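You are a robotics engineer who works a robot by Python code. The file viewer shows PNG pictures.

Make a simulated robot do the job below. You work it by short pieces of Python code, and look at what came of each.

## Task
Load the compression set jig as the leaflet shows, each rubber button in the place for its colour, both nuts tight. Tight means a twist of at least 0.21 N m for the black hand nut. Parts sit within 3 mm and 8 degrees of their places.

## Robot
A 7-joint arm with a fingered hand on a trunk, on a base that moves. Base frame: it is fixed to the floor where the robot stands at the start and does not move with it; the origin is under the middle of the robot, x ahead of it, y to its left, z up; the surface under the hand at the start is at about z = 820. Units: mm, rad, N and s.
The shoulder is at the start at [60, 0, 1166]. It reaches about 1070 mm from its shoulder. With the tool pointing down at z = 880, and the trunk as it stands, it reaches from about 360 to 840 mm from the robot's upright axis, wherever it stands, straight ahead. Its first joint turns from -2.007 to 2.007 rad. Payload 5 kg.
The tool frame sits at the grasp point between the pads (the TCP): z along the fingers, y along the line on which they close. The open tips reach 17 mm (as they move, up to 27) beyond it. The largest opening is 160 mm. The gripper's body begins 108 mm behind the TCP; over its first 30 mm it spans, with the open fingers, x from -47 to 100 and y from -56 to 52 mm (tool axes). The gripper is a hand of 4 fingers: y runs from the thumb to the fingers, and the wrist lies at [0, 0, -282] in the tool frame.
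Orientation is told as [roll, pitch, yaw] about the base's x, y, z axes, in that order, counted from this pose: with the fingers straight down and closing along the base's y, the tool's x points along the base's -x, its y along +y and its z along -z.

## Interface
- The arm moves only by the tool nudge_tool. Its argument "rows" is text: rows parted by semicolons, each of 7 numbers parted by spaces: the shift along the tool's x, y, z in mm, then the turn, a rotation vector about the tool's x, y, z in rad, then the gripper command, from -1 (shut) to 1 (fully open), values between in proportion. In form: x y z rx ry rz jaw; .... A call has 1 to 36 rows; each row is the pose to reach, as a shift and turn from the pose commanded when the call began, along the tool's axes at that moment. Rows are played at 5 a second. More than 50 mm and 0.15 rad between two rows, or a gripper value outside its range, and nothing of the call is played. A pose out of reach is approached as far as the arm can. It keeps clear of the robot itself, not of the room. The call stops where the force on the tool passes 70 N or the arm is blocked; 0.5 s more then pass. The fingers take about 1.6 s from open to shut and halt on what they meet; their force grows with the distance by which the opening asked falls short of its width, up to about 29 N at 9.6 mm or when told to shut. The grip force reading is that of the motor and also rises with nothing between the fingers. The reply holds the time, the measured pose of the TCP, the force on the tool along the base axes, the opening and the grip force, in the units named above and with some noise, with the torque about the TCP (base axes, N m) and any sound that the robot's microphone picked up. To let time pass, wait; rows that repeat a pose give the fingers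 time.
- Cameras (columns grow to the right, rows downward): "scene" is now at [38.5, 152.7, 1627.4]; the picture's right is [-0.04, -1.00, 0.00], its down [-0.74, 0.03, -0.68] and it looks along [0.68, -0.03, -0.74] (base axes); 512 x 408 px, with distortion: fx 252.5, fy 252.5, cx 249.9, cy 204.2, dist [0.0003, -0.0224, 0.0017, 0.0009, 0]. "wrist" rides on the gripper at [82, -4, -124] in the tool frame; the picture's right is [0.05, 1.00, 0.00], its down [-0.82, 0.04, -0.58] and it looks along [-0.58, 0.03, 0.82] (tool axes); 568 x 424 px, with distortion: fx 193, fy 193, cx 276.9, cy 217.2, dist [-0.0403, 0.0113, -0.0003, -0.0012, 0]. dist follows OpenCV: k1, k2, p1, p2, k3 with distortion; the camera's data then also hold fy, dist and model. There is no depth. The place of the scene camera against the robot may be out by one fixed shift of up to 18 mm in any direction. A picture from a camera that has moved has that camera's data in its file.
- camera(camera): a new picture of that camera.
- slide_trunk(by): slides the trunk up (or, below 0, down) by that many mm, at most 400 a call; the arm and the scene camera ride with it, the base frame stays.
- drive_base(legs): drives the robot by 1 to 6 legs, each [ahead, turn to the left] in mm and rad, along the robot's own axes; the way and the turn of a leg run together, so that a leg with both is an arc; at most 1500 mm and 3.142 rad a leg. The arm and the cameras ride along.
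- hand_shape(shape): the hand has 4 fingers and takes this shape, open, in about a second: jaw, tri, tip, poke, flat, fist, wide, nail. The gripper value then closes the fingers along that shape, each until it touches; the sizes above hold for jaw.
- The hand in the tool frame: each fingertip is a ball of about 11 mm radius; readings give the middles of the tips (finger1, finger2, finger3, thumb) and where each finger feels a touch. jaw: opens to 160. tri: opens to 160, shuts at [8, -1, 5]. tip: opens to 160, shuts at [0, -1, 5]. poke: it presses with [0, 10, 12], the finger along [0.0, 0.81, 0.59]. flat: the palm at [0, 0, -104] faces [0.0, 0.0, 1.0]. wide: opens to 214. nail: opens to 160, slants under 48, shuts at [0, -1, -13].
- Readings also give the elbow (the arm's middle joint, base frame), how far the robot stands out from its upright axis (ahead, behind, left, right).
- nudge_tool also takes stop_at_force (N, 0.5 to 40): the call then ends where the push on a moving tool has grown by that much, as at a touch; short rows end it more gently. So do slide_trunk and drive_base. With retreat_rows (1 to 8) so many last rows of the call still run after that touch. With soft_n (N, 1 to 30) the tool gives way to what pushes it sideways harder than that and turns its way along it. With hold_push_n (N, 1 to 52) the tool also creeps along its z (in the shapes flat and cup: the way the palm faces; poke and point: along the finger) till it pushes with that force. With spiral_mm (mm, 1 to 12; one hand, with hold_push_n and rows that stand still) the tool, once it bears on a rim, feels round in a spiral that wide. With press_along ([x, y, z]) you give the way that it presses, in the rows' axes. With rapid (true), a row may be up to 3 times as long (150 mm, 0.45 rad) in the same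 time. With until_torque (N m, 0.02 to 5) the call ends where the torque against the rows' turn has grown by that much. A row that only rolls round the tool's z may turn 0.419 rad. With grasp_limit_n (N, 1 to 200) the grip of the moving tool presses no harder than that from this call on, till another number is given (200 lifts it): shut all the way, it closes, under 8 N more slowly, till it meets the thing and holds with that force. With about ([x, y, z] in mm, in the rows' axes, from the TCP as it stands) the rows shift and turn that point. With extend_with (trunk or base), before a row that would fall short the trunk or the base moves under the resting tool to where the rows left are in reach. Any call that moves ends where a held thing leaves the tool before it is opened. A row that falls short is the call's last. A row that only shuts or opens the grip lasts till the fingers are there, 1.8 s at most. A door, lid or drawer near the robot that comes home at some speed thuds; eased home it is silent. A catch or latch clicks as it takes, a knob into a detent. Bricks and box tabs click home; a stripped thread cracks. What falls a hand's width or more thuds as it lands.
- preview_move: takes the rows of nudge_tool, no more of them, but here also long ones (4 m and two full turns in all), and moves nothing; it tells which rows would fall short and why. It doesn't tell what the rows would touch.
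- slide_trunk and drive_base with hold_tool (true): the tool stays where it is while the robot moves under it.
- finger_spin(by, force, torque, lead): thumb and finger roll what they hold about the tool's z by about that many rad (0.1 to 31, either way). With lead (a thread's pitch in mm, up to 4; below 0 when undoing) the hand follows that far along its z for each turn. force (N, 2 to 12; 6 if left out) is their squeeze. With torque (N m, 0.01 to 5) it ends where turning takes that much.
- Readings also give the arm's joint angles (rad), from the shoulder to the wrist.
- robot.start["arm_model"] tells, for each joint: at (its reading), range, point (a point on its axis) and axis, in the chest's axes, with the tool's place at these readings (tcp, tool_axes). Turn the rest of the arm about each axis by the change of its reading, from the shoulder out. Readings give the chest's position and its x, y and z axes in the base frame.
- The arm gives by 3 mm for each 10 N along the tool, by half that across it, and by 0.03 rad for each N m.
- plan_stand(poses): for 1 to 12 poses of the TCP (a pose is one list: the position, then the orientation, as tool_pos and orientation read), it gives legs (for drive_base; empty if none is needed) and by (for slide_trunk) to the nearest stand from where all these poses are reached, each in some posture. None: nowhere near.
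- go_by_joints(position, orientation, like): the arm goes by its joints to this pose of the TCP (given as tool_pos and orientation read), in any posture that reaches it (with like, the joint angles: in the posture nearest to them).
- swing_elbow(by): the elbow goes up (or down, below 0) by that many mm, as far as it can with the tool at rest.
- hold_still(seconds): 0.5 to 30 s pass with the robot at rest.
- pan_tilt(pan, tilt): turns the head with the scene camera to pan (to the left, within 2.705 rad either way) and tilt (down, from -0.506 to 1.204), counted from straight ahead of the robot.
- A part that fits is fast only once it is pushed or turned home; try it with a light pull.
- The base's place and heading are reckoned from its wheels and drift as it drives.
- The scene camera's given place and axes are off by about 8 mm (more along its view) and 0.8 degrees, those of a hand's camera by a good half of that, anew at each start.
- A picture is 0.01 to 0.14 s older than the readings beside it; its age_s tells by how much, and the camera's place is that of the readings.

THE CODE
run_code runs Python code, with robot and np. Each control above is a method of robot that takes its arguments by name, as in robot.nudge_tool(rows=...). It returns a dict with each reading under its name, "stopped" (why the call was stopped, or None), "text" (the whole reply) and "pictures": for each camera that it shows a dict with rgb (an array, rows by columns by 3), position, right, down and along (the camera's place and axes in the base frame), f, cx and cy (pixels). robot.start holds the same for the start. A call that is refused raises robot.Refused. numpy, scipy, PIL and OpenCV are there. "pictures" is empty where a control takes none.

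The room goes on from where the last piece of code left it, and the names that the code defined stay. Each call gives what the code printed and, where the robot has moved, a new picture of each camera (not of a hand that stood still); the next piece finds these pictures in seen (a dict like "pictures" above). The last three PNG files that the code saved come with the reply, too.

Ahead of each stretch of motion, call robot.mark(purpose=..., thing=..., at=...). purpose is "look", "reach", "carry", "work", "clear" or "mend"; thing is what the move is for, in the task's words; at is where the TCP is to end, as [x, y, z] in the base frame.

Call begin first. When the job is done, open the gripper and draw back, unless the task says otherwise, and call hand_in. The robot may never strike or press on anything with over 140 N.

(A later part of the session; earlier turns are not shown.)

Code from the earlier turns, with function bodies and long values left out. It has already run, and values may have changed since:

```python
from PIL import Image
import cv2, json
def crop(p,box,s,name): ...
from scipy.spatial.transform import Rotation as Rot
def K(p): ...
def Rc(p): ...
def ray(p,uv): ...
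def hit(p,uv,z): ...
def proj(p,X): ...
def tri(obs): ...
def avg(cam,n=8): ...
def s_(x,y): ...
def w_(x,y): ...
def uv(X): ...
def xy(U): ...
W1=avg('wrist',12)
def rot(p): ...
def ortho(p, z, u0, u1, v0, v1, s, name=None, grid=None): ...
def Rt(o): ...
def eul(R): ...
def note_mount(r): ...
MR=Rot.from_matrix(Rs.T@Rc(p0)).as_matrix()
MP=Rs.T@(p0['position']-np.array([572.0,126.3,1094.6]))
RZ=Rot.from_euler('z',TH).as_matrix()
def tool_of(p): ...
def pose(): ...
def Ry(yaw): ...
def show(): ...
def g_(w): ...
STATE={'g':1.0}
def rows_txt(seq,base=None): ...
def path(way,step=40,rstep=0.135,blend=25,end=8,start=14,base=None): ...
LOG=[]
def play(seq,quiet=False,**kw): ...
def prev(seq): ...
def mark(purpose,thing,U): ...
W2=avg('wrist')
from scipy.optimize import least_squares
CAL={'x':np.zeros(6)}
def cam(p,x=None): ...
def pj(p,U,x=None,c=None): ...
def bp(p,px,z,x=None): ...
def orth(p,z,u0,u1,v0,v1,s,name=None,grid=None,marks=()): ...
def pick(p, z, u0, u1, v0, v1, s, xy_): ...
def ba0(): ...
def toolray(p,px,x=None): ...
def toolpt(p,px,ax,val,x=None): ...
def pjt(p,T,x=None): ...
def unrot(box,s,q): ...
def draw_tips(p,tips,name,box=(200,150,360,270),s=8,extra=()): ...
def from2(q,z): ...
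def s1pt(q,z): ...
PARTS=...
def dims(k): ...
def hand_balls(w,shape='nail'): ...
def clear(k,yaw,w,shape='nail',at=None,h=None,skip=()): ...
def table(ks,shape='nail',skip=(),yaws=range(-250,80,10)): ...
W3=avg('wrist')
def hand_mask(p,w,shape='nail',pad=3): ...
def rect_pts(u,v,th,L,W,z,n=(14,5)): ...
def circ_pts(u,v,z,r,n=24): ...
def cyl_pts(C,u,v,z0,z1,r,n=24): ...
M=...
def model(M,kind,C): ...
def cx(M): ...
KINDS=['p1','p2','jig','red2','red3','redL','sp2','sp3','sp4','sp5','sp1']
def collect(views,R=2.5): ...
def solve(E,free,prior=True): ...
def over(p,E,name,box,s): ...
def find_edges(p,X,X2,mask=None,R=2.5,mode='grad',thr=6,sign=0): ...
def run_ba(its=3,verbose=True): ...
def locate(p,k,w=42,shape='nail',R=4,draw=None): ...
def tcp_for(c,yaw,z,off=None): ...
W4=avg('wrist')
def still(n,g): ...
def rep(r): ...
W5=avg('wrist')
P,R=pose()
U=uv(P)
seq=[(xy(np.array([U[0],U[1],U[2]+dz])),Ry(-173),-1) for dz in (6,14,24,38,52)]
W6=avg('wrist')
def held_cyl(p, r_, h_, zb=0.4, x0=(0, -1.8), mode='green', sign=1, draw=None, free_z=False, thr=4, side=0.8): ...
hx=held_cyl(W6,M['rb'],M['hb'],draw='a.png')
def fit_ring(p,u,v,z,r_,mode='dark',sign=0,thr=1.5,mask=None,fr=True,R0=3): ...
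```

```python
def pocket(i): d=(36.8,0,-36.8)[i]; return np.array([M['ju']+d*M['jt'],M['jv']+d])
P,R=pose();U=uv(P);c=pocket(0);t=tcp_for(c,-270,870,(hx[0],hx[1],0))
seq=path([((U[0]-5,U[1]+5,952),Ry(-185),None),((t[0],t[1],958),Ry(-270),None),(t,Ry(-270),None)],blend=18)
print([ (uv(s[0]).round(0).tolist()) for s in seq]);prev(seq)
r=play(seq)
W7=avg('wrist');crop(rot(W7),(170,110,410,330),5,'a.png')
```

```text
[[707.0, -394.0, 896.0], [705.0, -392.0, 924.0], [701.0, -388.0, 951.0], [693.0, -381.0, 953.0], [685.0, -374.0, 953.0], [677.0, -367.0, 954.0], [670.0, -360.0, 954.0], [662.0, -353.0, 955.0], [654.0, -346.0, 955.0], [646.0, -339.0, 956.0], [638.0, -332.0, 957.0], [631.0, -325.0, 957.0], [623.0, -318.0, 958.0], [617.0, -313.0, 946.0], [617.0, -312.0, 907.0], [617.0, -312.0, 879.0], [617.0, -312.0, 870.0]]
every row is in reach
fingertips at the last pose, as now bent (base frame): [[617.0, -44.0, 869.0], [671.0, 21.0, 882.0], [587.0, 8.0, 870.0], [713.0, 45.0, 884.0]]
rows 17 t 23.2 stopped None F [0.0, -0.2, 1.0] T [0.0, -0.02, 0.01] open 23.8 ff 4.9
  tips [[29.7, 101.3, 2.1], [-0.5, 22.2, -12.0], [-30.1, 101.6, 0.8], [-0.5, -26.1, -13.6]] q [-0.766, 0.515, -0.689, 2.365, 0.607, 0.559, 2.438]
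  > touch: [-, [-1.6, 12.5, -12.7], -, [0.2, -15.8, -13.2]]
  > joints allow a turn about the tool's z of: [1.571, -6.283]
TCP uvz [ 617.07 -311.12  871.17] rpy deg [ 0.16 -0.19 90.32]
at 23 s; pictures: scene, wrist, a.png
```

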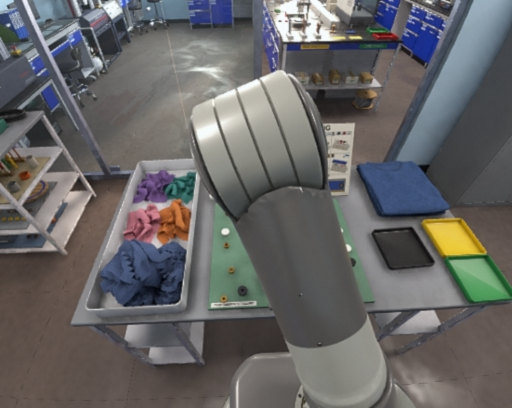

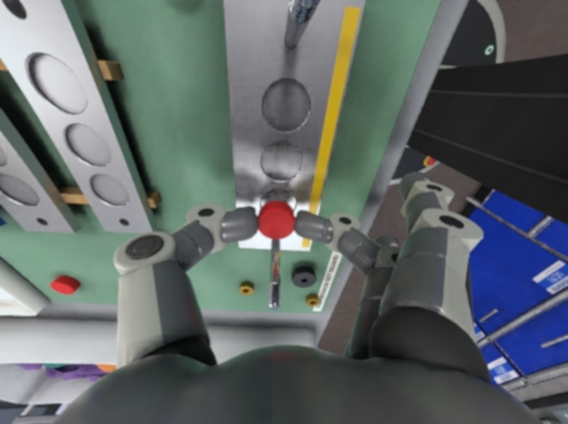

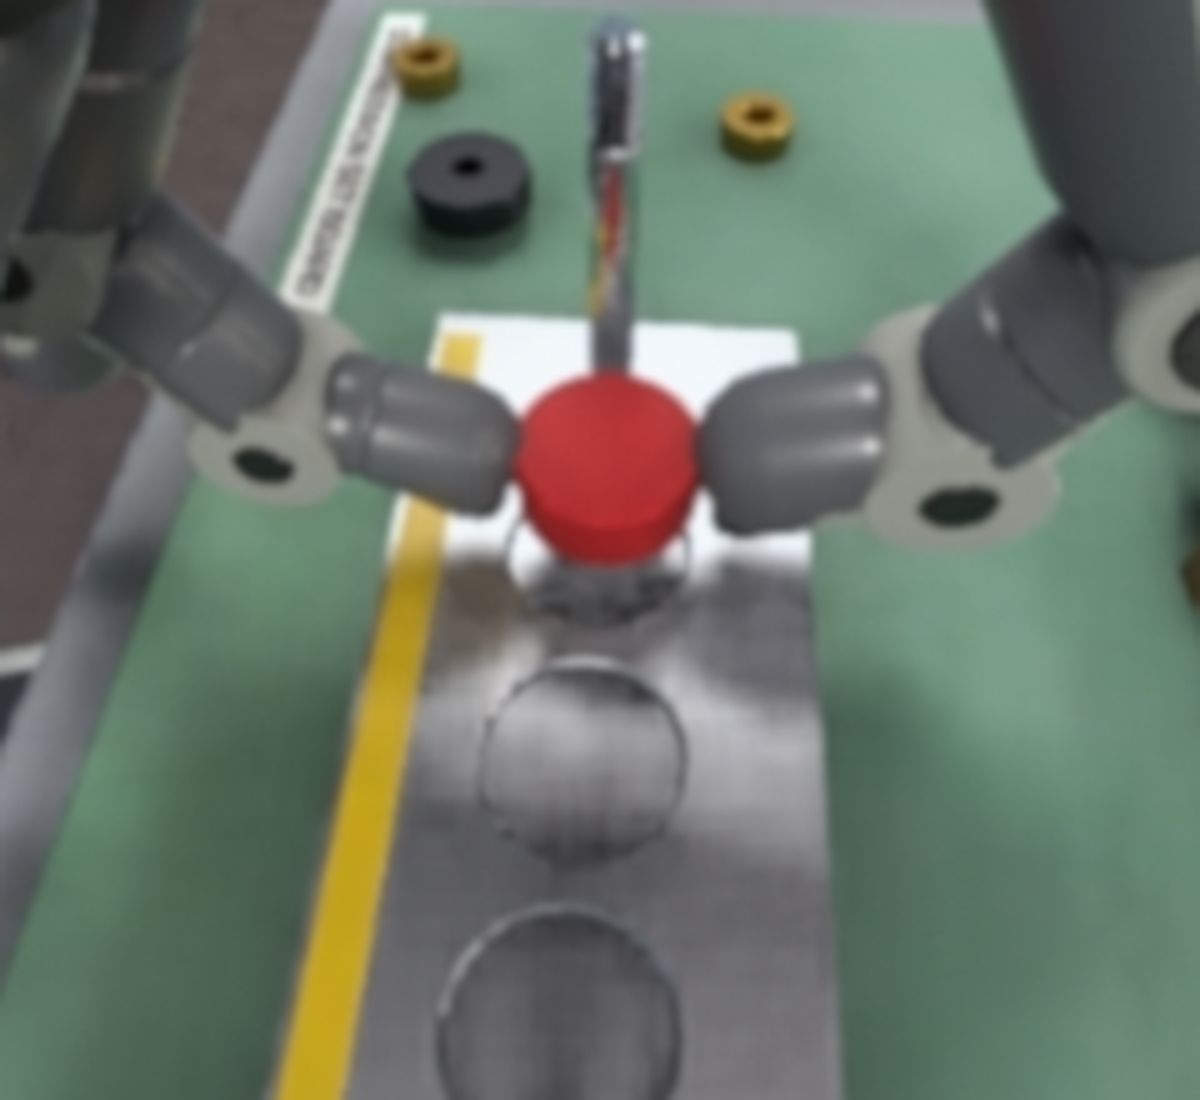

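```python
VIEWS=[(W1,160,'tip',['p1','p2','jig','red2','redL']),(W2,42,'nail',['p1','p2','jig','red2','redL','sp3']),(W3,42,'nail',['p1','p2','jig','red2','sp2','sp4']),(W6,28,'nail',['p1','p2','jig','red2','sp2','sp4']),(W7,28,'nail',['p1','p2','redL'])]
E=run_ba()
for d in (0,-36.8): print('jig',fit_ring(W7,M['ju']+d*M['jt'],M['jv']+d,M['zj']-.5,15.2))
hx=held_cyl(W7,M['rb'],M['hb'],draw='a.png')
def jigmarks(): return [(M['ju']+d*M['jt'],M['jv']+d,rr) for d,rr in((36.8,15.7),(0,15.7),(-36.8,15.7),(70.25,3),(-70.25,3))]
im=orth(W7,M['zj'],570,665,-450,-250,6,None,10,jigmarks())
for X in rect_pts(M['ju'],M['jv'],M['jt'],M['Lj'],M['Wj'],0)[0]: cv2.circle(im,(int((-250-X[1])*6),int((665-X[0])*6)),2,(255,0,255),-1)
Image.fromarray(im).save('b.png')
```

```text
{'c0': -0.43, 'c1': -26.09, 'c2': 24.83, 'c3': -0.0025, 'c4': 0.0025, 'c5': -0.0098, 'zm': 794.91, 'hb': 11.01, 'rb': 14.15, 'hs': 8.95, 'rs': 9.85, 'zp': 816.24, 'Lp': 166.83, 'Wp': 48.63, 'p1u': 761.09, 'p1v': -353.03, 'p1t': 0.0013, 'p2u': 841.54, 'p2v': -348.24, 'p2t': 0.0029, 'ju': 617.91, 'jv': -350.18, 'jt': 0.0012, 'Lj': 180.4, 'Wj': 71.71, 'zj': 818.45, 'red2u': 746.48, 'red2v': -238.26, 'redLu': 907.52, 'redLv': -148.75, 'sp2u': 651.81, 'sp2v': -163.98, 'sp3u': 750.53, 'sp3v': -143.22, 'sp4u': 698.98, 'sp4v': -262.27}
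[(0, 'p1', 38, 0.16), (0, 'p2', 38, 0.22), (0, 'jig', 22, 0.17), (0, 'red2', 24, 0.21), (0, 'redL', 24, 0.49), (1, 'p1', 38, 0.3), (1, 'p2', 10, 0.18), (1, 'jig', 14, 0.31), (1, 'red2', 24, 0.17), (1, 'redL', 24, 0.17), (1, 'sp3', 16, 0.28), (2, 'p1', 36, 0.66), (2, 'p2', 11, 0.86), (2, 'jig', 13, 0.36), (2, 'red2', 24, 0.41), (2, 'sp2', 16, 0.48), (2, 'sp4', 10, 0.35), (3, 'p1', 37, 0.58), (3, 'p2', 15, 0.65), (3, 'jig', 13, 0.19), (3, 'red2', 24, 0.65), (3, 'sp2', 16, 0.51), (3, 'sp4', 12, 0.76), (4, 'p1', 29, 0.29), (4, 'p2', 14, 0.13), (4, 'redL', 23, 0.19)]
jig (array([ 617.  , -350.55,   14.95]), 35, 0.56)
jig (array([ 617.16, -387.47,   14.63]), 35, 0.41)
Traceback (most recent call last):
  File "code23", line 5, in <module>
    hx=held_cyl(W7,M['rb'],M['hb'],draw='a.png')
  File "code21", line 15, in held_cyl
    s=least_squares(f,x[:2],loss='soft_l1');x[:2]=s.x
  File "code21", line 14, in <lambda>
    f=lambda y:((pj(p,pts([y[0],y[1],zb])[0][i])-q)*n).sum(1)/.3
                      ~~~~~~~~~~~~~~~~~~~~~~^^^
IndexError: arrays used as indices must be of integer (or boolean) type
at 23 s; pictures: none, as the robot has not moved
```

```python
DV={}   # per view: shift (mm) and turn (rad) of the tool about the TCP, table axes
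_cam=cam
def cam(p,x=None,dv=None):
    C,R=_cam(p,x); dv=DV.get(id(p)) if dv is None else dv
    if dv is None: return C,R
    T=RZ.T@tool_of(p)[0]; Q=Rot.from_rotvec(dv[3:]).as_matrix()
    return T+dv[:3]+Q@(C-T),Q@R
def tool_fix(p):
    P,R=tool_of(p);P=RZ.T@P;R=RZ.T@R;dv=DV.get(id(p),np.zeros(6));return P+dv[:3],Rot.from_rotvec(dv[3:]).as_matrix()@R
def solve(E,free,views=(),sp=1.0,sr=0.004):
    nf=len(free)
    def res(x,split=False):
        m=dict(M);m.update(zip(free,x[:nf]));c=cx(m);out=[];cs={}
        dv={id(p):x[nf+6*j:nf+6*j+6] for j,p in enumerate(views)}
        for p,k,i,q,n in E:
            if id(p) not in cs: cs[id(p)]=cam(p,c,dv.get(id(p)))
            X,_,_=model(m,k,cs[id(p)][0]); out.append(((pj(p,X[i],c=cs[id(p)])-q)*n).sum(1)/0.3)
        if split: return out
        return np.concatenate(out)
    def full(x):
        e=res(x); e=np.sign(e)*np.sqrt(2*(np.sqrt(1+e*e)-1))
        m=dict(M);m.update(zip(free,x[:nf]));c=cx(m)
        return np.concatenate([e,c[:3]/3,c[3:]/0.006,[(m['zm']-831.2)/.2],(x[nf:].reshape(-1,6)/np.array([sp]*3+[sr]*3)).ravel()])
    x0=np.concatenate([[M[k] for k in free]]+[DV.get(id(p),np.zeros(6)) for p in views])
    s=least_squares(full,x0,x_scale='jac'); M.update(zip(free,s.x[:nf])); CAL['x']=cx(M)
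    for j,p in enumerate(views): DV[id(p)]=s.x[nf+6*j:nf+6*j+6].copy()
    return res(s.x,True)
M.update({'c0': 1.84, 'c1': -3.9, 'c2': -4.42, 'c3': 0.0002, 'c4': -0.0069, 'c5': -0.0039, 'zm': 831.03, 'hb': 11.31, 'rb': 14.11, 'hs': 8.7, 'rs': 9.88, 'zp': 852.32, 'Lp': 167.16, 'Wp': 48.73, 'p1u': 760.29, 'p1v': -353.9, 'p1t': 0.0093, 'p2u': 841.0, 'p2v': -349.61, 'p2t': 0.0094, 'ju': 617.2, 'jv': -349.35, 'jt': 0.0067, 'Lj': 180.69, 'Wj': 71.32, 'zj': 854.83, 'red2u': 746.77, 'red2v': -238.54,'redLu': 908.69, 'redLv': -150.75, 'sp2u': 651.45, 'sp2v': -161.93, 'sp3u': 751.96, 'sp3v': -143.53, 'sp4u': 698.49, 'sp4v': -262.0});CAL['x']=cx(M)
def run_ba(its=3):
    for it in range(its):
        E=collect(VIEWS,3.5 if it==0 else 2); ks={e[1] for e in E}
        free=['c%d'%i for i in range(6)]+'zm hb rb hs rs zp Lp Wp p1u p1v p1t p2u p2v p2t ju jv jt Lj Wj zj'.split()+[k+a for k in sorted(ks) if k not in('p1','p2','jig') for a in 'uv']
        rs=solve(E,free,[v[0] for v in VIEWS])
    print({k:round(float(M[k]),4 if k[-1]=='t' or k in('c3','c4','c5') else 2) for k in free})
    print([([id(v[0]) for v in VIEWS].index(id(e[0])),e[1],len(x),round(float(np.sqrt((x**2).mean())*.3),2)) for e,x in zip(E,rs)])
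    for v in VIEWS: print(DV[id(v[0])][:3],np.degrees(DV[id(v[0])][3:]))
    return E
VIEWS=[(W1,160,'tip',['p1','p2','jig','red2','redL']),(W2,42,'nail',['p1','p2','jig','red2','redL','sp3']),(W3,42,'nail',['p1','p2','jig','red2','sp2','sp4']),(W4,42,'nail',['p1','p2','jig','red2','sp4']),(W6,28,'nail',['p1','p2','jig','red2','sp2','sp4']),(W7,28,'nail',['p1','p2','redL'])]
E=run_ba()
im=orth(W7,M['zj'],570,665,-450,-250,6,None,10,[(M['ju']+d*M['jt'],M['jv']+d,rr) for d,rr in((36.8,15.7),(0,15.7),(-36.8,15.7),(70.25,3),(-70.25,3))])
for X in rect_pts(M['ju'],M['jv'],M['jt'],M['Lj'],M['Wj'],0)[0]: cv2.circle(im,(int((-250-X[1])*6),int((665-X[0])*6)),2,(255,0,255),-1)
Image.fromarray(im).save('b.png')
over(W7,E,'a.png',(0,0,420,320),3)
```

```text
{'c0': 0.72, 'c1': -3.94, 'c2': -4.37, 'c3': -0.0003, 'c4': -0.004, 'c5': -0.0029, 'zm': 831.19, 'hb': 11.32, 'rb': 14.16, 'hs': 8.88, 'rs': 9.88, 'zp': 852.64, 'Lp': 166.8, 'Wp': 48.57, 'p1u': 760.52, 'p1v': -353.55, 'p1t': 0.0101, 'p2u': 841.14, 'p2v': -349.37, 'p2t': 0.009, 'ju': 617.69, 'jv': -348.98, 'jt': 0.008, 'Lj': 180.08, 'Wj': 71.28, 'zj': 855.21, 'red2u': 746.98, 'red2v': -238.5, 'redLu': 908.65, 'redLv': -150.71, 'sp2u': 652.56, 'sp2v': -162.84, 'sp3u': 751.96, 'sp3v': -143.75, 'sp4u': 699.12, 'sp4v': -262.08}
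[(0, 'p1', 38, 0.18), (0, 'p2', 38, 0.22), (0, 'jig', 22, 0.12), (0, 'red2', 24, 0.21), (0, 'redL', 24, 0.54), (1, 'p1', 34, 0.29), (1, 'p2', 24, 0.16), (1, 'jig', 18, 0.15), (1, 'red2', 24, 0.17), (1, 'redL', 24, 0.17), (1, 'sp3', 16, 0.28), (2, 'p1', 36, 0.14), (2, 'p2', 12, 0.11), (2, 'jig', 18, 0.21), (2, 'red2', 24, 0.18), (2, 'sp2', 16, 0.3), (2, 'sp4', 11, 0.26), (3, 'p1', 36, 0.14), (3, 'p2', 7, 0.18), (3, 'jig', 16, 0.29), (3, 'red2', 11, 0.63), (3, 'sp4', 11, 0.26), (4, 'p1', 37, 0.13), (4, 'p2', 15, 0.08), (4, 'jig', 19, 0.15), (4, 'red2', 24, 0.19), (4, 'sp2', 16, 0.31), (4, 'sp4', 12, 0.66), (5, 'p1', 25, 0.07), (5, 'p2', 14, 0.1), (5, 'redL', 24, 0.2)]
[-0.45 -0.07 -0.04] [-0.01 -0.14 -0.01]
[ 0.53 -0.04 -0.18] [0.01 0.05 0.01]
[ 0.38 -0.07  0.33] [-0.06 -0.01 -0.02]
[-0.15 -0.31  0.3 ] [ 0.1  -0.04 -0.07]
[-0.31  0.76  0.14] [ 0.03 -0.05  0.05]
[ 0.01 -0.27 -0.4 ] [ 0.05 -0.02  0.04]
at 23 s; pictures: b.png, a.png
```

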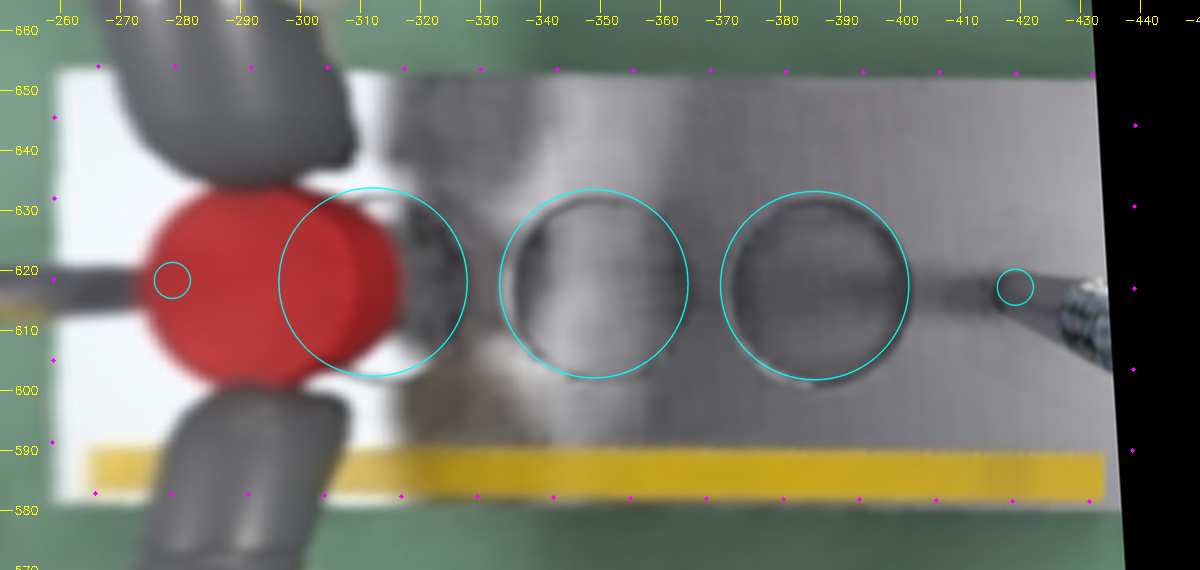

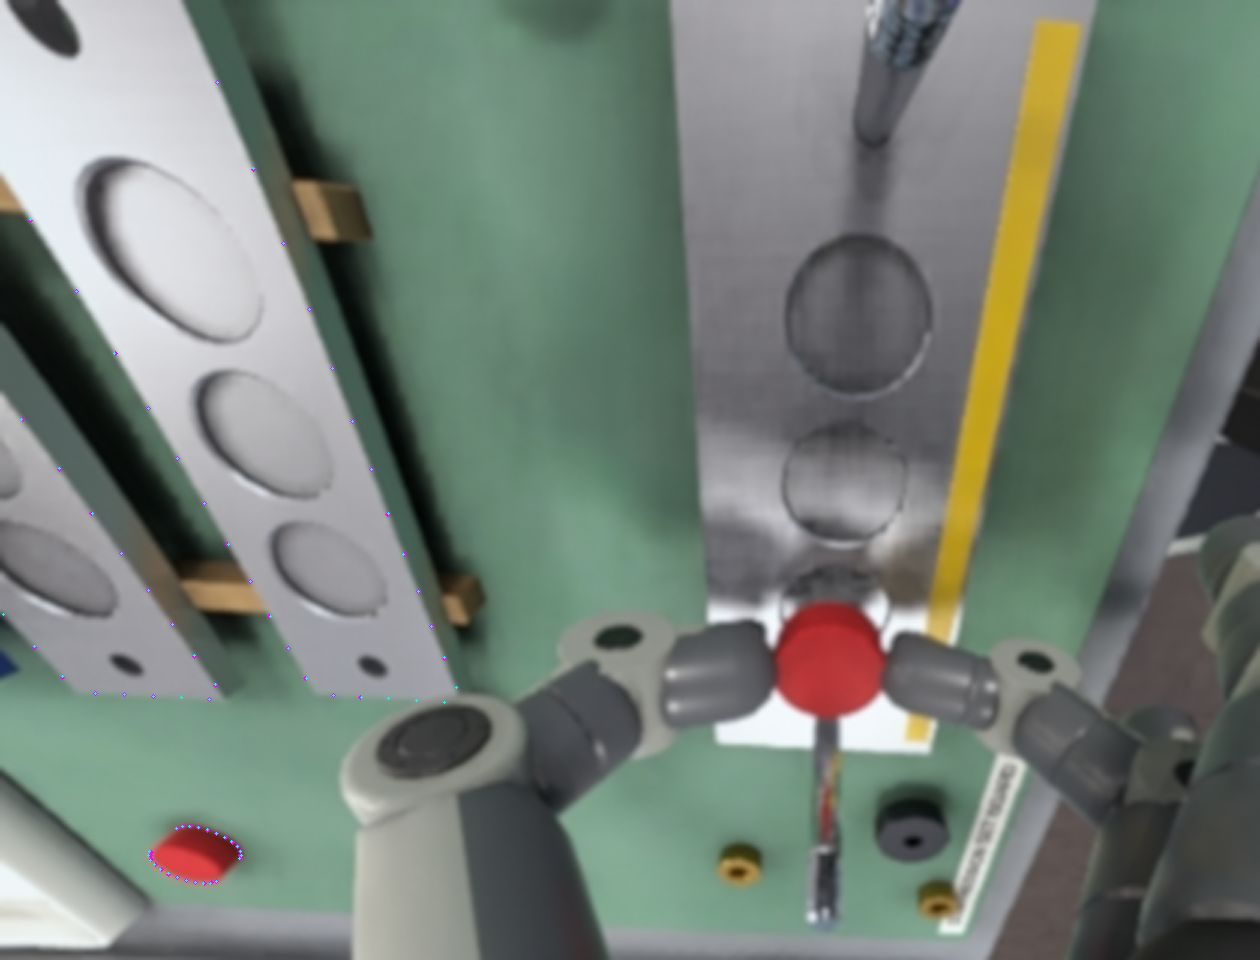

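```python
def collect(views,R=2.5):
    E=[]
    for p,w,sh,kinds in views:
        mk=hand_mask(p,w,sh);C,_=cam(p)
        for k in kinds or KINDS:
            X,N,T=model(M,k,C)
            if k=='jig': e=find_edges(p,X,(X+N,X+T),mk,R,'grad',5)
            elif k in('p1','p2'): e=find_edges(p,X,(X+N,X+T),mk,R,'lum',8,-1)
            elif k.startswith(('blk','nut')): e=find_edges(p,X,(X+N,X+T),mk,R,'green',2.5)
            else: e=find_edges(p,X,(X+N,X+T),mk,R,'green',4)
            if len(e)>5: E.append((p,k,np.array([a[0] for a in e]),np.array([a[1] for a in e]),np.array([a[2] for a in e])))
    return E
VIEWS[-1]=(W7,28,'nail',['p1','p2','redL','jig'])
E=run_ba(2)
def held_cyl(p,r_,h_,zb=0.4,x0=(0,-1.0),mode='green',sign=1,draw=None,thr=4,side=0.80):
    Pu,Ru=tool_fix(p); C=MP+MR@CAL['x'][:3]
    def pts(x):
        ph=np.arange(40)*2*np.pi/40; ph=ph[np.abs(np.sin(ph))<side]
        N=np.c_[np.cos(ph),np.sin(ph),0*ph]; X=np.array([x[0],x[1],x[2]-h_])+r_*N
        X[(N[:,:2]*(C[:2]-X[:,:2])).sum(1)>0,2]=x[2]
        return X@Ru.T+Pu,N@Ru.T,np.c_[-N[:,1],N[:,0],0*ph]@Ru.T
    x=np.array([*x0,zb],float)
    for it in range(4):
        X,N,T=pts(x); e=find_edges(p,X,(X+N,X+T),None,4 if it<2 else 2,mode,thr,sign)
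        if len(e)<5: print('no edges');return None
        i=np.array([a[0] for a in e]);q=np.array([a[1] for a in e]);n=np.array([a[2] for a in e])
        f=lambda y:((pj(p,pts([y[0],y[1],zb])[0][i])-q)*n).sum(1)/.3
        s=least_squares(f,x[:2],loss='soft_l1');x[:2]=s.x
    print('held at tool',x,'n',len(i),'rms %.2f mean %.2f'%(np.sqrt((s.fun**2).mean())*.3,s.fun.mean()*.3))
    if draw:
        box=(220,170,340,265);sc=8
        im=cv2.resize(p['rgb'][box[1]:box[3],box[0]:box[2]],None,fx=sc,fy=sc,interpolation=cv2.INTER_CUBIC)
        for a in q: cv2.circle(im,(int((a[0]-box[0]+.5)*sc),int((a[1]-box[1]+.5)*sc)),2,(255,0,255),-1)
        for a in pj(p,pts(x)[0]): cv2.circle(im,(int((a[0]-box[0]+.5)*sc),int((a[1]-box[1]+.5)*sc)),2,(0,255,255),-1)
        Image.fromarray(im).save(draw)
    return x
hx=held_cyl(W7,M['rb'],M['hb'])
for d in (0,-36.8): print('jig',fit_ring(W7,M['ju']+d*M['jt'],M['jv']+d,M['zj']-.5,15.2),M['ju']+d*M['jt'],M['jv']+d)
def aim(p,hx,c,z,yaw):
    """reported-frame TCP that puts the held point hx over c (model frame)"""
    dv=DV.get(id(p),np.zeros(6)); return tcp_for(c,yaw,z,(hx[0],hx[1],0))-dv[:3]
t=aim(W7,hx,pocket(0),M['zj'],-270);print('aim',t)
seq=path([((t[0],t[1],t[2]+7),Ry(-270),None),((t[0],t[1],t[2]-5),Ry(-270),None)],step=4,start=4,end=2,blend=2)
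r=play(seq,stop_at_force=2.5)
W8=avg('wrist');crop(rot(W8),(210,150,370,290),7,'a.png')
```

```text
{'c0': 0.33, 'c1': -3.71, 'c2': -3.77, 'c3': 0.0015, 'c4': -0.0037, 'c5': -0.0023, 'zm': 831.2, 'hb': 11.27, 'rb': 14.13, 'hs': 8.91, 'rs': 9.85, 'zp': 852.73, 'Lp': 166.4, 'Wp': 48.39, 'p1u': 760.32, 'p1v': -353.43, 'p1t': 0.0101, 'p2u': 840.71, 'p2v': -349.33, 'p2t': 0.0091, 'ju': 617.67, 'jv': -348.93, 'jt': 0.0083, 'Lj': 179.92, 'Wj': 70.73, 'zj': 854.57, 'red2u': 746.82, 'red2v': -238.58, 'redLu': 908.36, 'redLv': -151.09, 'sp2u': 652.91, 'sp2v': -163.56, 'sp3u': 751.82, 'sp3v': -144.12, 'sp4u': 699.24, 'sp4v': -262.32}
[(0, 'p1', 38, 0.18), (0, 'p2', 38, 0.23), (0, 'jig', 22, 0.16), (0, 'red2', 24, 0.22), (0, 'redL', 24, 0.55), (1, 'p1', 35, 0.29), (1, 'p2', 24, 0.2), (1, 'jig', 18, 0.17), (1, 'red2', 24, 0.18), (1, 'redL', 24, 0.17), (1, 'sp3', 16, 0.26), (2, 'p1', 36, 0.14), (2, 'p2', 12, 0.11), (2, 'jig', 18, 0.18), (2, 'red2', 24, 0.17), (2, 'sp2', 16, 0.31), (2, 'sp4', 14, 0.33), (3, 'p1', 36, 0.13), (3, 'p2', 7, 0.18), (3, 'jig', 17, 0.29), (3, 'red2', 10, 0.61), (3, 'sp4', 12, 0.23), (4, 'p1', 37, 0.14), (4, 'p2', 15, 0.08), (4, 'jig', 19, 0.12), (4, 'red2', 24, 0.18), (4, 'sp2', 16, 0.3), (4, 'sp4', 12, 0.71), (5, 'p1', 25, 0.1), (5, 'p2', 14, 0.09), (5, 'redL', 24, 0.21), (5, 'jig', 21, 0.5)]
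[-0.59 -0.06  0.11] [ 0.02 -0.19 -0.05]
[ 0.4  -0.02 -0.32] [-0.11 -0.07  0.  ]
[ 0.38 -0.18  0.35] [-0.03 -0.11 -0.01]
[-0.03 -0.39  0.41] [ 0.15 -0.14 -0.07]
[-0.38  0.67  0.12] [ 0.05 -0.16  0.07]
[ 0.23 -0.01 -0.57] [ 0.16 -0.07  0.04]
held at tool [ 0.14 -1.46  0.4 ] n 22 rms 0.32 mean 0.21
jig (array([ 617.13, -349.59,   14.83]), 35, 0.57) 617.670078460401 -348.9299984460658
jig (array([ 616.9 , -386.39,   14.58]), 36, 0.45) 617.3648492243373 -385.7299984460658
aim [ 616.29 -311.98  855.14]
rows 6 t 24.8 stopped stopped in row 6: the force on the tool changed by as much as was asked; the commanded pose now lies on the row's line, as far along as the tool got F [-0.7, 0.4, 0.8] T [0.04, -0.04, 0.0] open 25.3 ff 5.3
  tips [[30.3, 99.5, 2.0], [0.0, 22.0, -13.5], [-29.7, 99.4, 1.7], [-0.5, -26.1, -13.6]] q [-0.724, 0.548, -0.642, 2.367, 0.675, 0.522, 2.403]
  > touch: [-, [-0.2, 13.1, -12.0], -, [0.9, -17.0, -11.7]]
  > joints allow a turn about the tool's z of: [1.396, -6.283]
  > stopped in row 6: the force on the tool changed by as much as was asked; the commanded pose now lies on the row's line, as far along as the tool got
TCP uvz [ 614.49 -311.39  855.91] rpy deg [ 0.12 -0.09 89.74]
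at 25 s; pictures: scene, wrist, a.png
```

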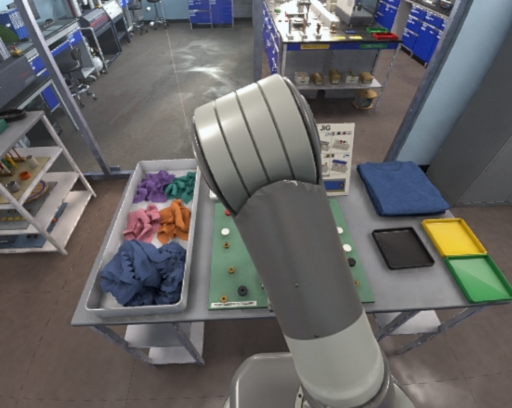

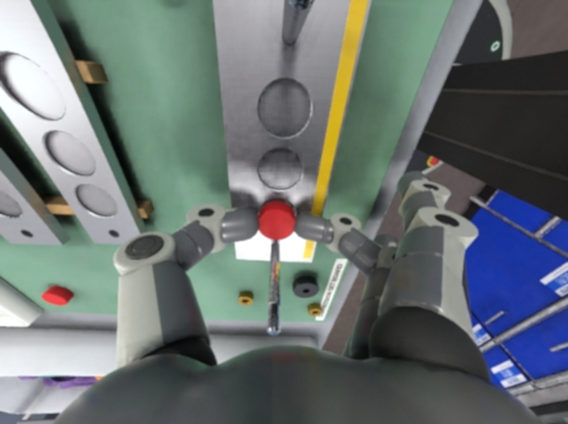

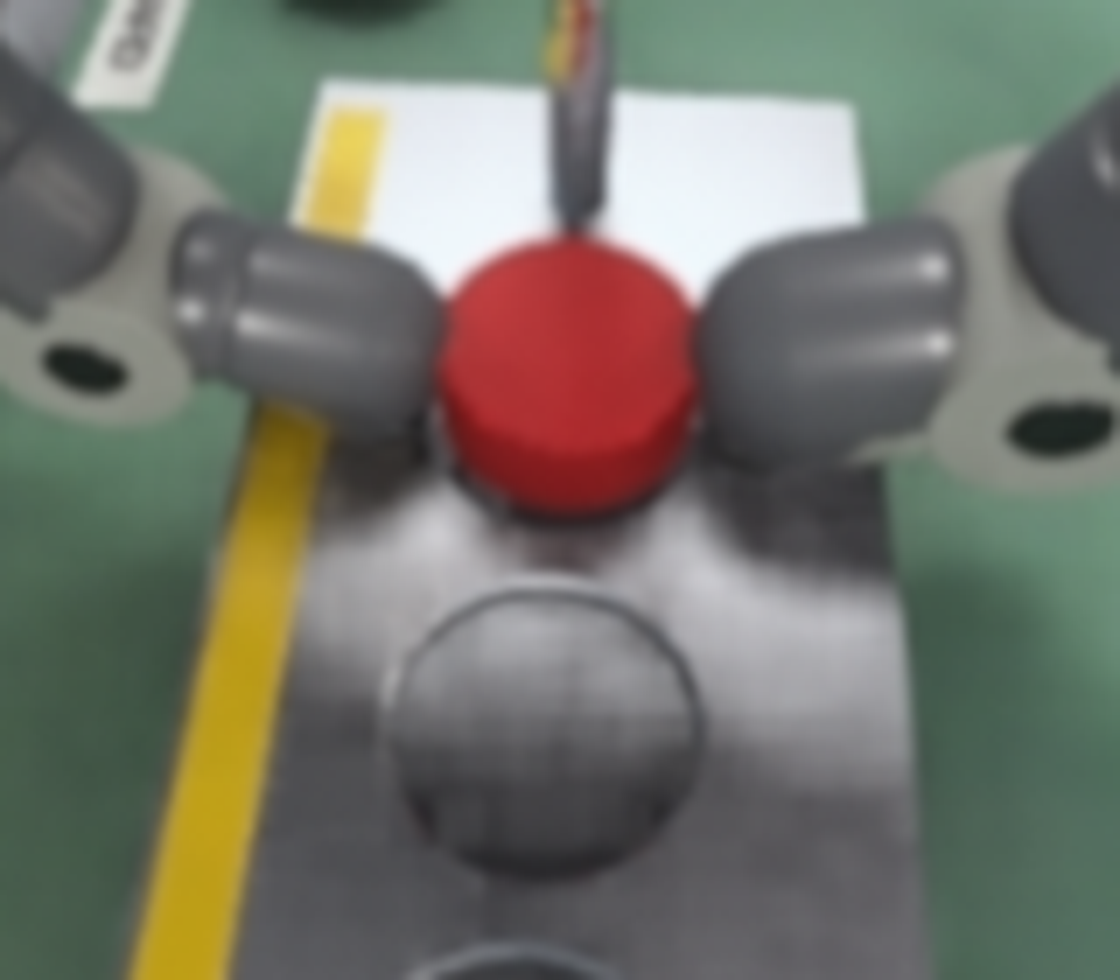

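```python
def fit_view(p,w,kinds=('p1','p2','jig'),shape='nail',R0=4,quiet=False):
    for it in range(3):
        E=collect([(p,w,shape,list(kinds))],R0 if it==0 else 2); rs=solve(E,[],[p])
    if not quiet: print('view',DV[id(p)][:3],np.degrees(DV[id(p)][3:]),[(e[1],len(x),round(float(np.sqrt((x**2).mean())*.3),2)) for e,x in zip(E,rs)])
    KEEP.append(p); return E
KEEP=[]
E=fit_view(W8,28)
hx=held_cyl(W8,M['rb'],M['hb'])
Pu,Ru=tool_fix(W8);print('button',Pu+Ru@hx,'pocket',pocket(0))
for d in (0,-36.8): print('jig',fit_ring(W8,M['ju']+d*M['jt'],M['jv']+d,M['zj']-.5,15.2),M['ju']+d*M['jt'],M['jv']+d)
def jigview(p,z,name,extra=()):
    im=orth(p,z,570,665,-450,-250,6,None,10,[(M['ju']+d*M['jt'],M['jv']+d,rr) for d,rr in((36.8,15.7),(0,15.7),(-36.8,15.7),(70.25,3),(-70.25,3))]+list(extra))
    for X in rect_pts(M['ju'],M['jv'],M['jt'],M['Lj'],M['Wj'],0)[0]: cv2.circle(im,(int((-250-X[1])*6),int((665-X[0])*6)),2,(255,0,255),-1)
    Image.fromarray(im).save(name)
jigview(W8,M['zj'],'a.png')
```

```text
view [ 2.15 -0.13 -0.06] [ 0.16 -0.02  0.03] [('p1', 22, 0.16), ('p2', 8, 0.07), ('jig', 21, 0.39)]
held at tool [-0.22 -1.12  0.4 ] n 21 rms 0.22 mean 0.10
button [ 617.76 -311.3   855.45] pocket [ 617.98 -312.13]
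jig (array([ 617.28, -349.18,   14.56]), 36, 0.38) 617.670078460401 -348.9299984460658
jig (array([ 616.87, -386.39,   14.69]), 36, 0.26) 617.3648492243373 -385.7299984460658
at 25 s; pictures: a.png
```

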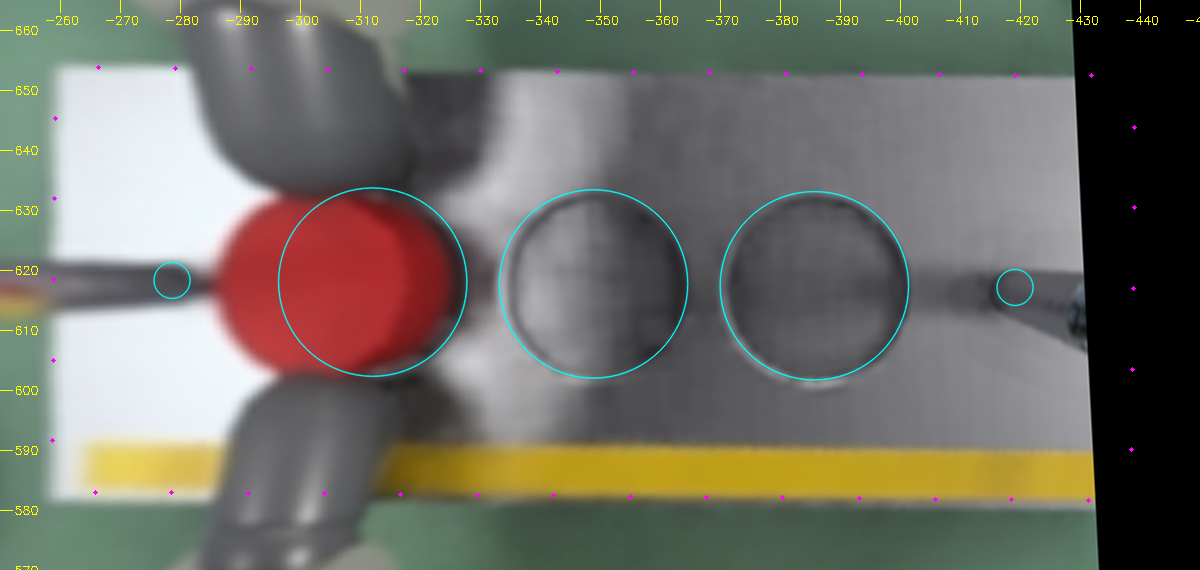

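```python
mark('clear','red rubber button',(617,-312,880))
g=g_(40)
r=rep(robot.nudge_tool(rows='1.0 0 0 0 0 0 -1; 1.0 0 0 0 0 0 %.3f; 1.0 0 -4 0 0 0 %.3f; 1 0 -14 0 0 0 %.3f; 1 0 -30 0 0 0 %.3f'%(g,g,g,g)));STATE['g']=g
W9=avg('wrist');crop(rot(W9),(210,170,370,310),7,'a.png')
fit_view(W9,40)
PARTS['red3']=list(pocket(0)); M['red3u'],M['red3v']=pocket(0)
def placed(p,k,zb,w=40,draw=None):
    zm=M['zm'];M['zm']=zb
    try:
        for it in range(4):
            E=collect([(p,w,'nail',[k])],3 if it<2 else 2)
            if not E: print('no edges');return
            e=E[0]
            s=least_squares(lambda y:((pj(p,model({**M,k+'u':y[0],k+'v':y[1]},k,cam(p)[0])[0][e[2]])-e[3])*e[4]).sum(1)/.3,[M[k+'u'],M[k+'v']],loss='soft_l1');M[k+'u'],M[k+'v']=s.x
        print(k,'at',s.x,'n',len(e[2]),'rms %.2f'%(np.sqrt((s.fun**2).mean())*.3))
        if draw:
            c=pj(p,[M[k+'u'],M[k+'v'],M['zm']+6])[0].astype(int); over(p,E,draw,(max(0,c[0]-70),max(0,c[1]-40),c[0]+70,c[1]+55),7)
        return s.x
    finally: M['zm']=zm
placed(W9,'red3',M['zj']-1.5)
del PARTS['red3']
_hb=hand_balls
def hand_balls(w,shape='nail'):
    B=_hb(w,shape); ex=[[x,y,-11,12] for x in(30,-30) for y in(112,102)]
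    return np.vstack([B[:-2],ex,B[-2:]])
table(['blk1','blk2','blk3','whiteL','white2','white3'],yaws=range(-340,-60,10))
```

```text
t 27.3 stopped None F [0.4, 0.6, -1.1] T [-0.02, 0.0, 0.0] open 40.3 ff 0.0
  tips [[30.0, 125.2, -15.0], [-0.1, 30.3, -12.1], [-30.7, 124.7, -15.6], [0.5, -33.0, -14.2]]
TCP uvz [ 614.21 -313.54  886.86] rpy deg [ 0.12 -0.27 89.67]
view [ 1.97  0.44 -1.02] [ 0.13 -0.03  0.14] [('p1', 29, 0.11), ('p2', 14, 0.19), ('jig', 24, 0.5)]
red3 at [ 618.86 -312.82] n 10 rms 0.84
      -340 -330 -320 -310 -300 -290 -280 -270 -260 -250 -240 -230 -220 -210 -200 -190 -180 -170 -160 -150 -140 -130 -120 -110 -100  -90  -80  -70
blk1   -14  -14  -15  -15  -19  -15  -13  -13   -7  -10   -9   -4    2  -12  -12   -3  -12  -12   -9  -15  -15  -15  -19  -15   -9  -12  -12  -13
blk2   -13  -13  -13  -13  -13    3   -2    1  -12  -12    2  -12  -12   -9   -9   -7   -1    2    3    7    5  -12  -12    2  -12  -12    5   -1
blk3    -6   -4   -5   -4   -4   -9  -11  -11   -9   -5    2   10   10   -8  -14  -14  -14  -14  -14  -14  -14  -14  -12   -9  -11   -9  -11  -12
whiteL -15  -15  -14   -9    6    2   -4   -5   -5   -3   -3  -12  -11   -3  -12  -12  -10   -3  -12   -8   -0    5  -11  -12   -4   -7  -12   -7
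white2  -8   -3    4   11    5   -9  -11   -1  -11  -11  -11  -14  -14  -14  -14  -14  -14  -14  -14  -14  -14  -12    7    2   -8   -2   -2   -7
white3  -5  -12   -9   -9   -3   -9   -9   -9   -9   -5   -7  -14  -14  -14  -14  -14  -14  -14  -14  -14  -14  -14  -14   -9  -11  -11  -12  -12
at 27 s; pictures: scene, wrist, a.png
```

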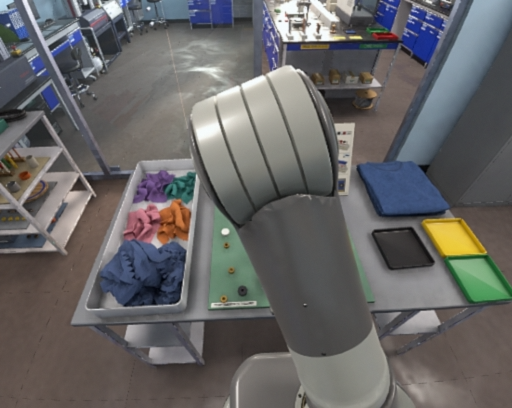

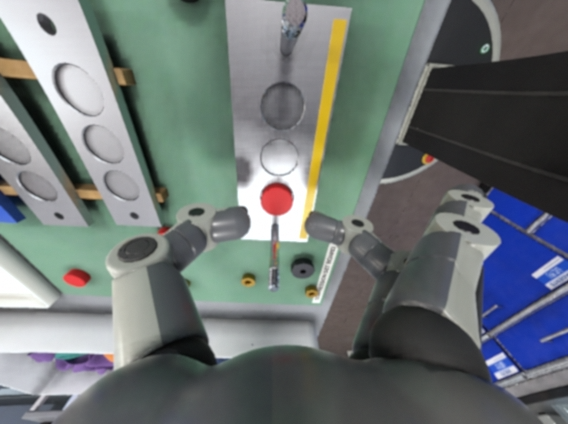

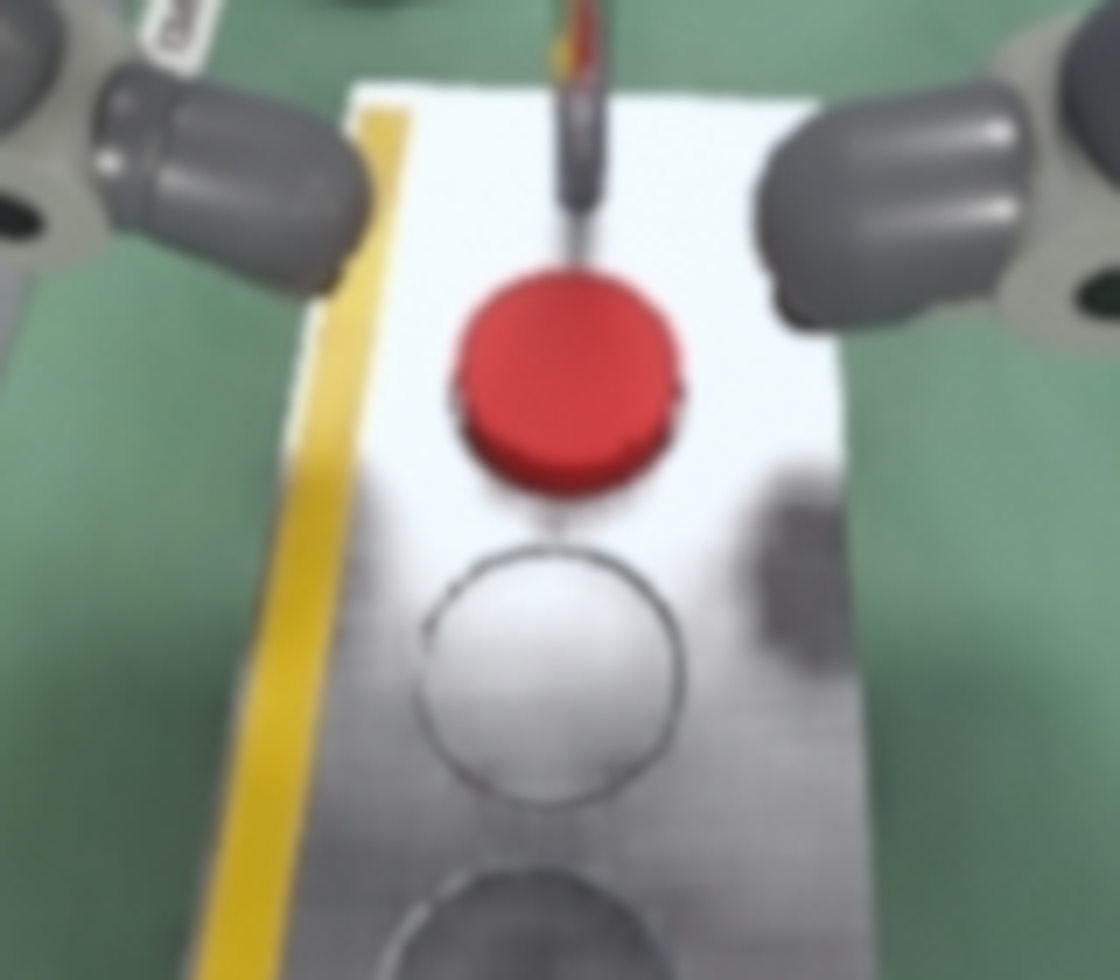

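```python
for q in LOG: print(q['robot x, y, heading'],q['chest position'],q['chest axes'][2])
print([(y,clear('blk3',y,41)) for y in range(-234,-216,3)])
def go_pick(k,yaw,w,thing,ztop=950,zh=862,pre=None,base=None):
    P,R=pose();U=uv(P);c=PARTS[k];t=tcp_for(c,yaw,zh)
    mark('reach',thing,(t[0],t[1],831))
    way=[((U[0],U[1],ztop),R,None)] if U[2]<ztop-5 else []
    way+=(pre or [])+[((t[0],t[1],ztop),Ry(yaw),w),(t,Ry(yaw),w)]
    seq=path(way,blend=15); r=play(seq)
    p=avg('wrist');KEEP.append(p);return p
W=go_pick('blk3',-226,42,'black rubber button')
M['blk3u'],M['blk3v']=PARTS['blk3']
c=locate(W,'blk3',draw='a.png')
```

```text
[339.7, -216.0, 0.503] [342.3, -214.1, 1165.3] [0.0001, 0.0002, 1.0]
[339.7, -216.0, 0.503] [342.4, -214.2, 1165.4] [0.0001, 0.0001, 1.0]
[339.7, -216.0, 0.503] [342.2, -214.2, 1165.3] [0.0, 0.0001, 1.0]
[339.7, -216.0, 0.503] [342.2, -214.4, 1165.4] [-0.0001, -0.0001, 1.0]
[339.7, -216.0, 0.503] [342.4, -214.2, 1165.3] [0.0002, 0.0001, 1.0]
[339.7, -216.0, 0.503] [342.1, -214.3, 1165.3] [-0.0001, 0.0, 1.0]
[339.7, -216.0, 0.503] [342.3, -214.1, 1165.3] [0.0, 0.0001, 1.0]
[339.7, -216.0, 0.503] [342.4, -214.0, 1165.3] [0.0002, 0.0003, 1.0]
[(-234, (np.float64(6.859210441304331), 'white3')), (-231, (np.float64(9.13626820901871), 'white3')), (-228, (np.float64(11.177393118223975), 'white3')), (-225, (np.float64(13.215373738911786), 'white3')), (-222, (np.float64(12.741404245480602), 'btray')), (-219, (np.float64(8.276301043374247), 'btray'))]
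rows 12 t 30.1 stopped None F [-0.4, -0.1, -0.6] T [0.0, -0.03, -0.01] open 40.3 ff 0.0
  tips [[30.0, 125.2, -15.0], [-0.3, 31.5, -10.5], [-30.7, 124.7, -15.6], [-0.2, -33.9, -13.5]] q [-0.009, 0.644, -0.557, 2.084, 0.436, 0.672, 1.204]
  > joints allow a turn about the tool's z of: [2.967, -5.411]
TCP uvz [ 658.21 -569.02  862.45] rpy deg [  0.31  -0.18 134.14]
blk3 at 657.7 -572.1 was [660.6, -569.1] n 24 rms 0.39
at 30 s; pictures: scene, wrist, a.png
```

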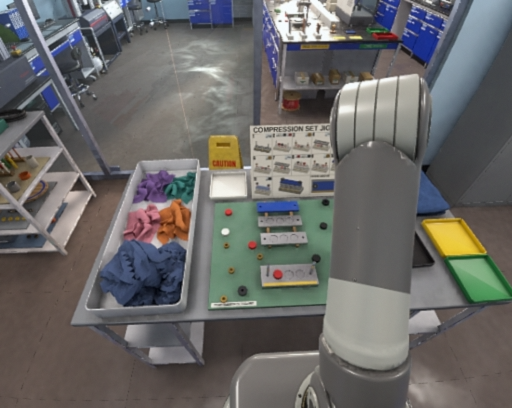

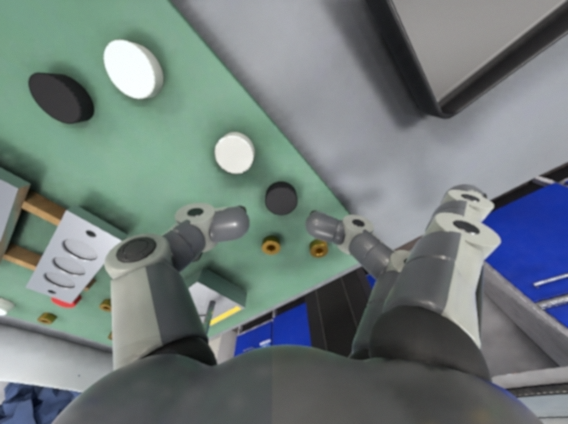

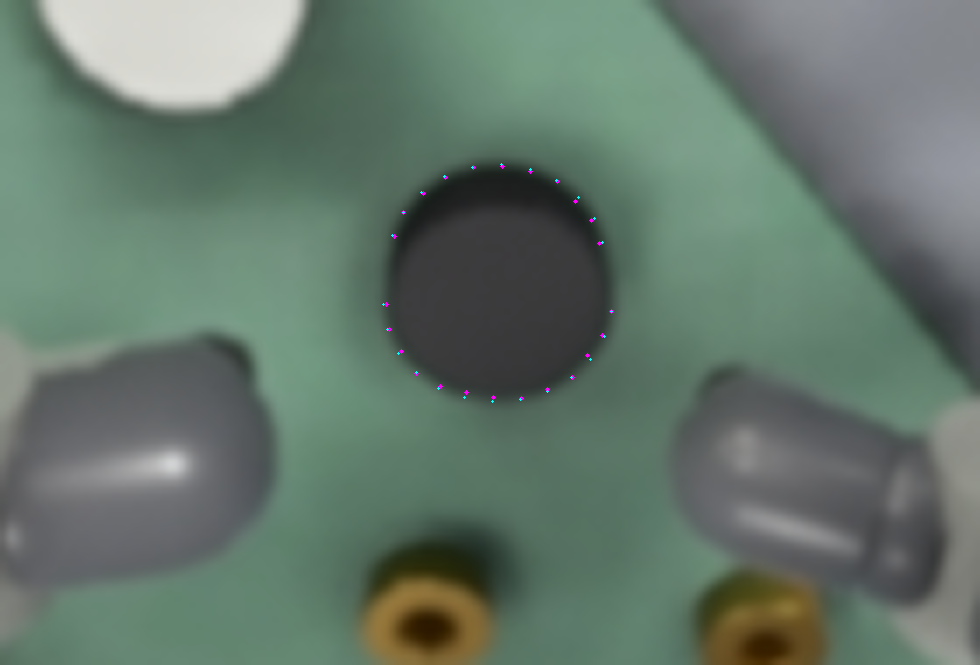

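```python
for k in('white2','white3','blk2','sp5','sp6'):
    M[k+'u'],M[k+'v']=PARTS[k]; locate(W,k)
def down_pick(c,yaw,w,zs=827):
    seq=path([(tcp_for(c,yaw,848),Ry(yaw),w),(tcp_for(c,yaw,zs),Ry(yaw),w)],step=5,start=5,end=3,blend=3)
    return play(seq,stop_at_force=2.5)
def pinch_lift(wcmd,lim,lift=(3,9,18,30)):
    g=g_(wcmd) if wcmd else -1
    rows='0 0 0 0 0 0 %.3f; '%g+'; '.join('0 0 %.1f 0 0 0 %.3f'%(-d,g) for d in lift)
    r=rep(robot.nudge_tool(rows=rows,grasp_limit_n=lim));STATE['g']=g;return r
PIN=np.array([0.,-1.3,0])
r=down_pick(c,-226,42)
zt=uv(pose()[0])[2]
if r['stopped'] and zt<834:
    r=pinch_lift(20,5)
    W=avg('wrist');KEEP.append(W);crop(rot(W),(200,140,380,270),6,'a.png')
```

```text
white2 at 789.1 -567.4 was [791.5, -566.6] n 23 rms 0.86
white3 at 711.9 -573.4 was [714.2, -572.7] n 24 rms 0.94
blk2 at 815.8 -516.5 was [818.4, -514.8] n 24 rms 0.35
sp5 at 622.1 -525.4 was [624.2, -525.1] n 12 rms 0.18
sp6 at 583.8 -560.0 was [585.3, -558.6] n 7 rms 0.11
rows 8 t 32.2 stopped stopped in row 8: the force on the tool changed by as much as was asked; the commanded pose now lies on the row's line, as far along as the tool got F [0.8, 0.8, 1.4] T [0.02, 0.01, -0.01] open 40.3 ff 0.0
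  tips [[30.0, 125.2, -15.0], [-0.3, 31.5, -10.5], [-30.7, 124.7, -15.6], [-0.2, -33.9, -13.5]] q [0.051, 0.703, -0.497, 2.075, 0.518, 0.599, 1.162]
  > touch: [-, [-5.9, 24.7, 0.5], -, -]
  > joints allow a turn about the tool's z of: [2.618, -5.411]
  > stopped in row 8: the force on the tool changed by as much as was asked; the commanded pose now lies on the row's line, as far along as the tool got
TCP uvz [ 660.02 -575.35  832.96] rpy deg [  0.04   0.36 134.11]
t 34.5 stopped None F [0.1, -0.5, -0.1] T [0.0, 0.03, -0.02] open 22.4 ff 5.3
  tips [[29.7, 100.9, 0.8], [0.3, 20.4, -10.8], [-30.3, 101.0, 3.0], [0.5, -26.9, -13.6]]
  > touch: [-, [-0.4, 11.7, -11.0], -, [0.3, -17.3, -11.8]]
TCP uvz [ 659.99 -573.84  862.06] rpy deg [ -0.03   0.5  134.14]
at 35 s; pictures: scene, wrist, a.png
```

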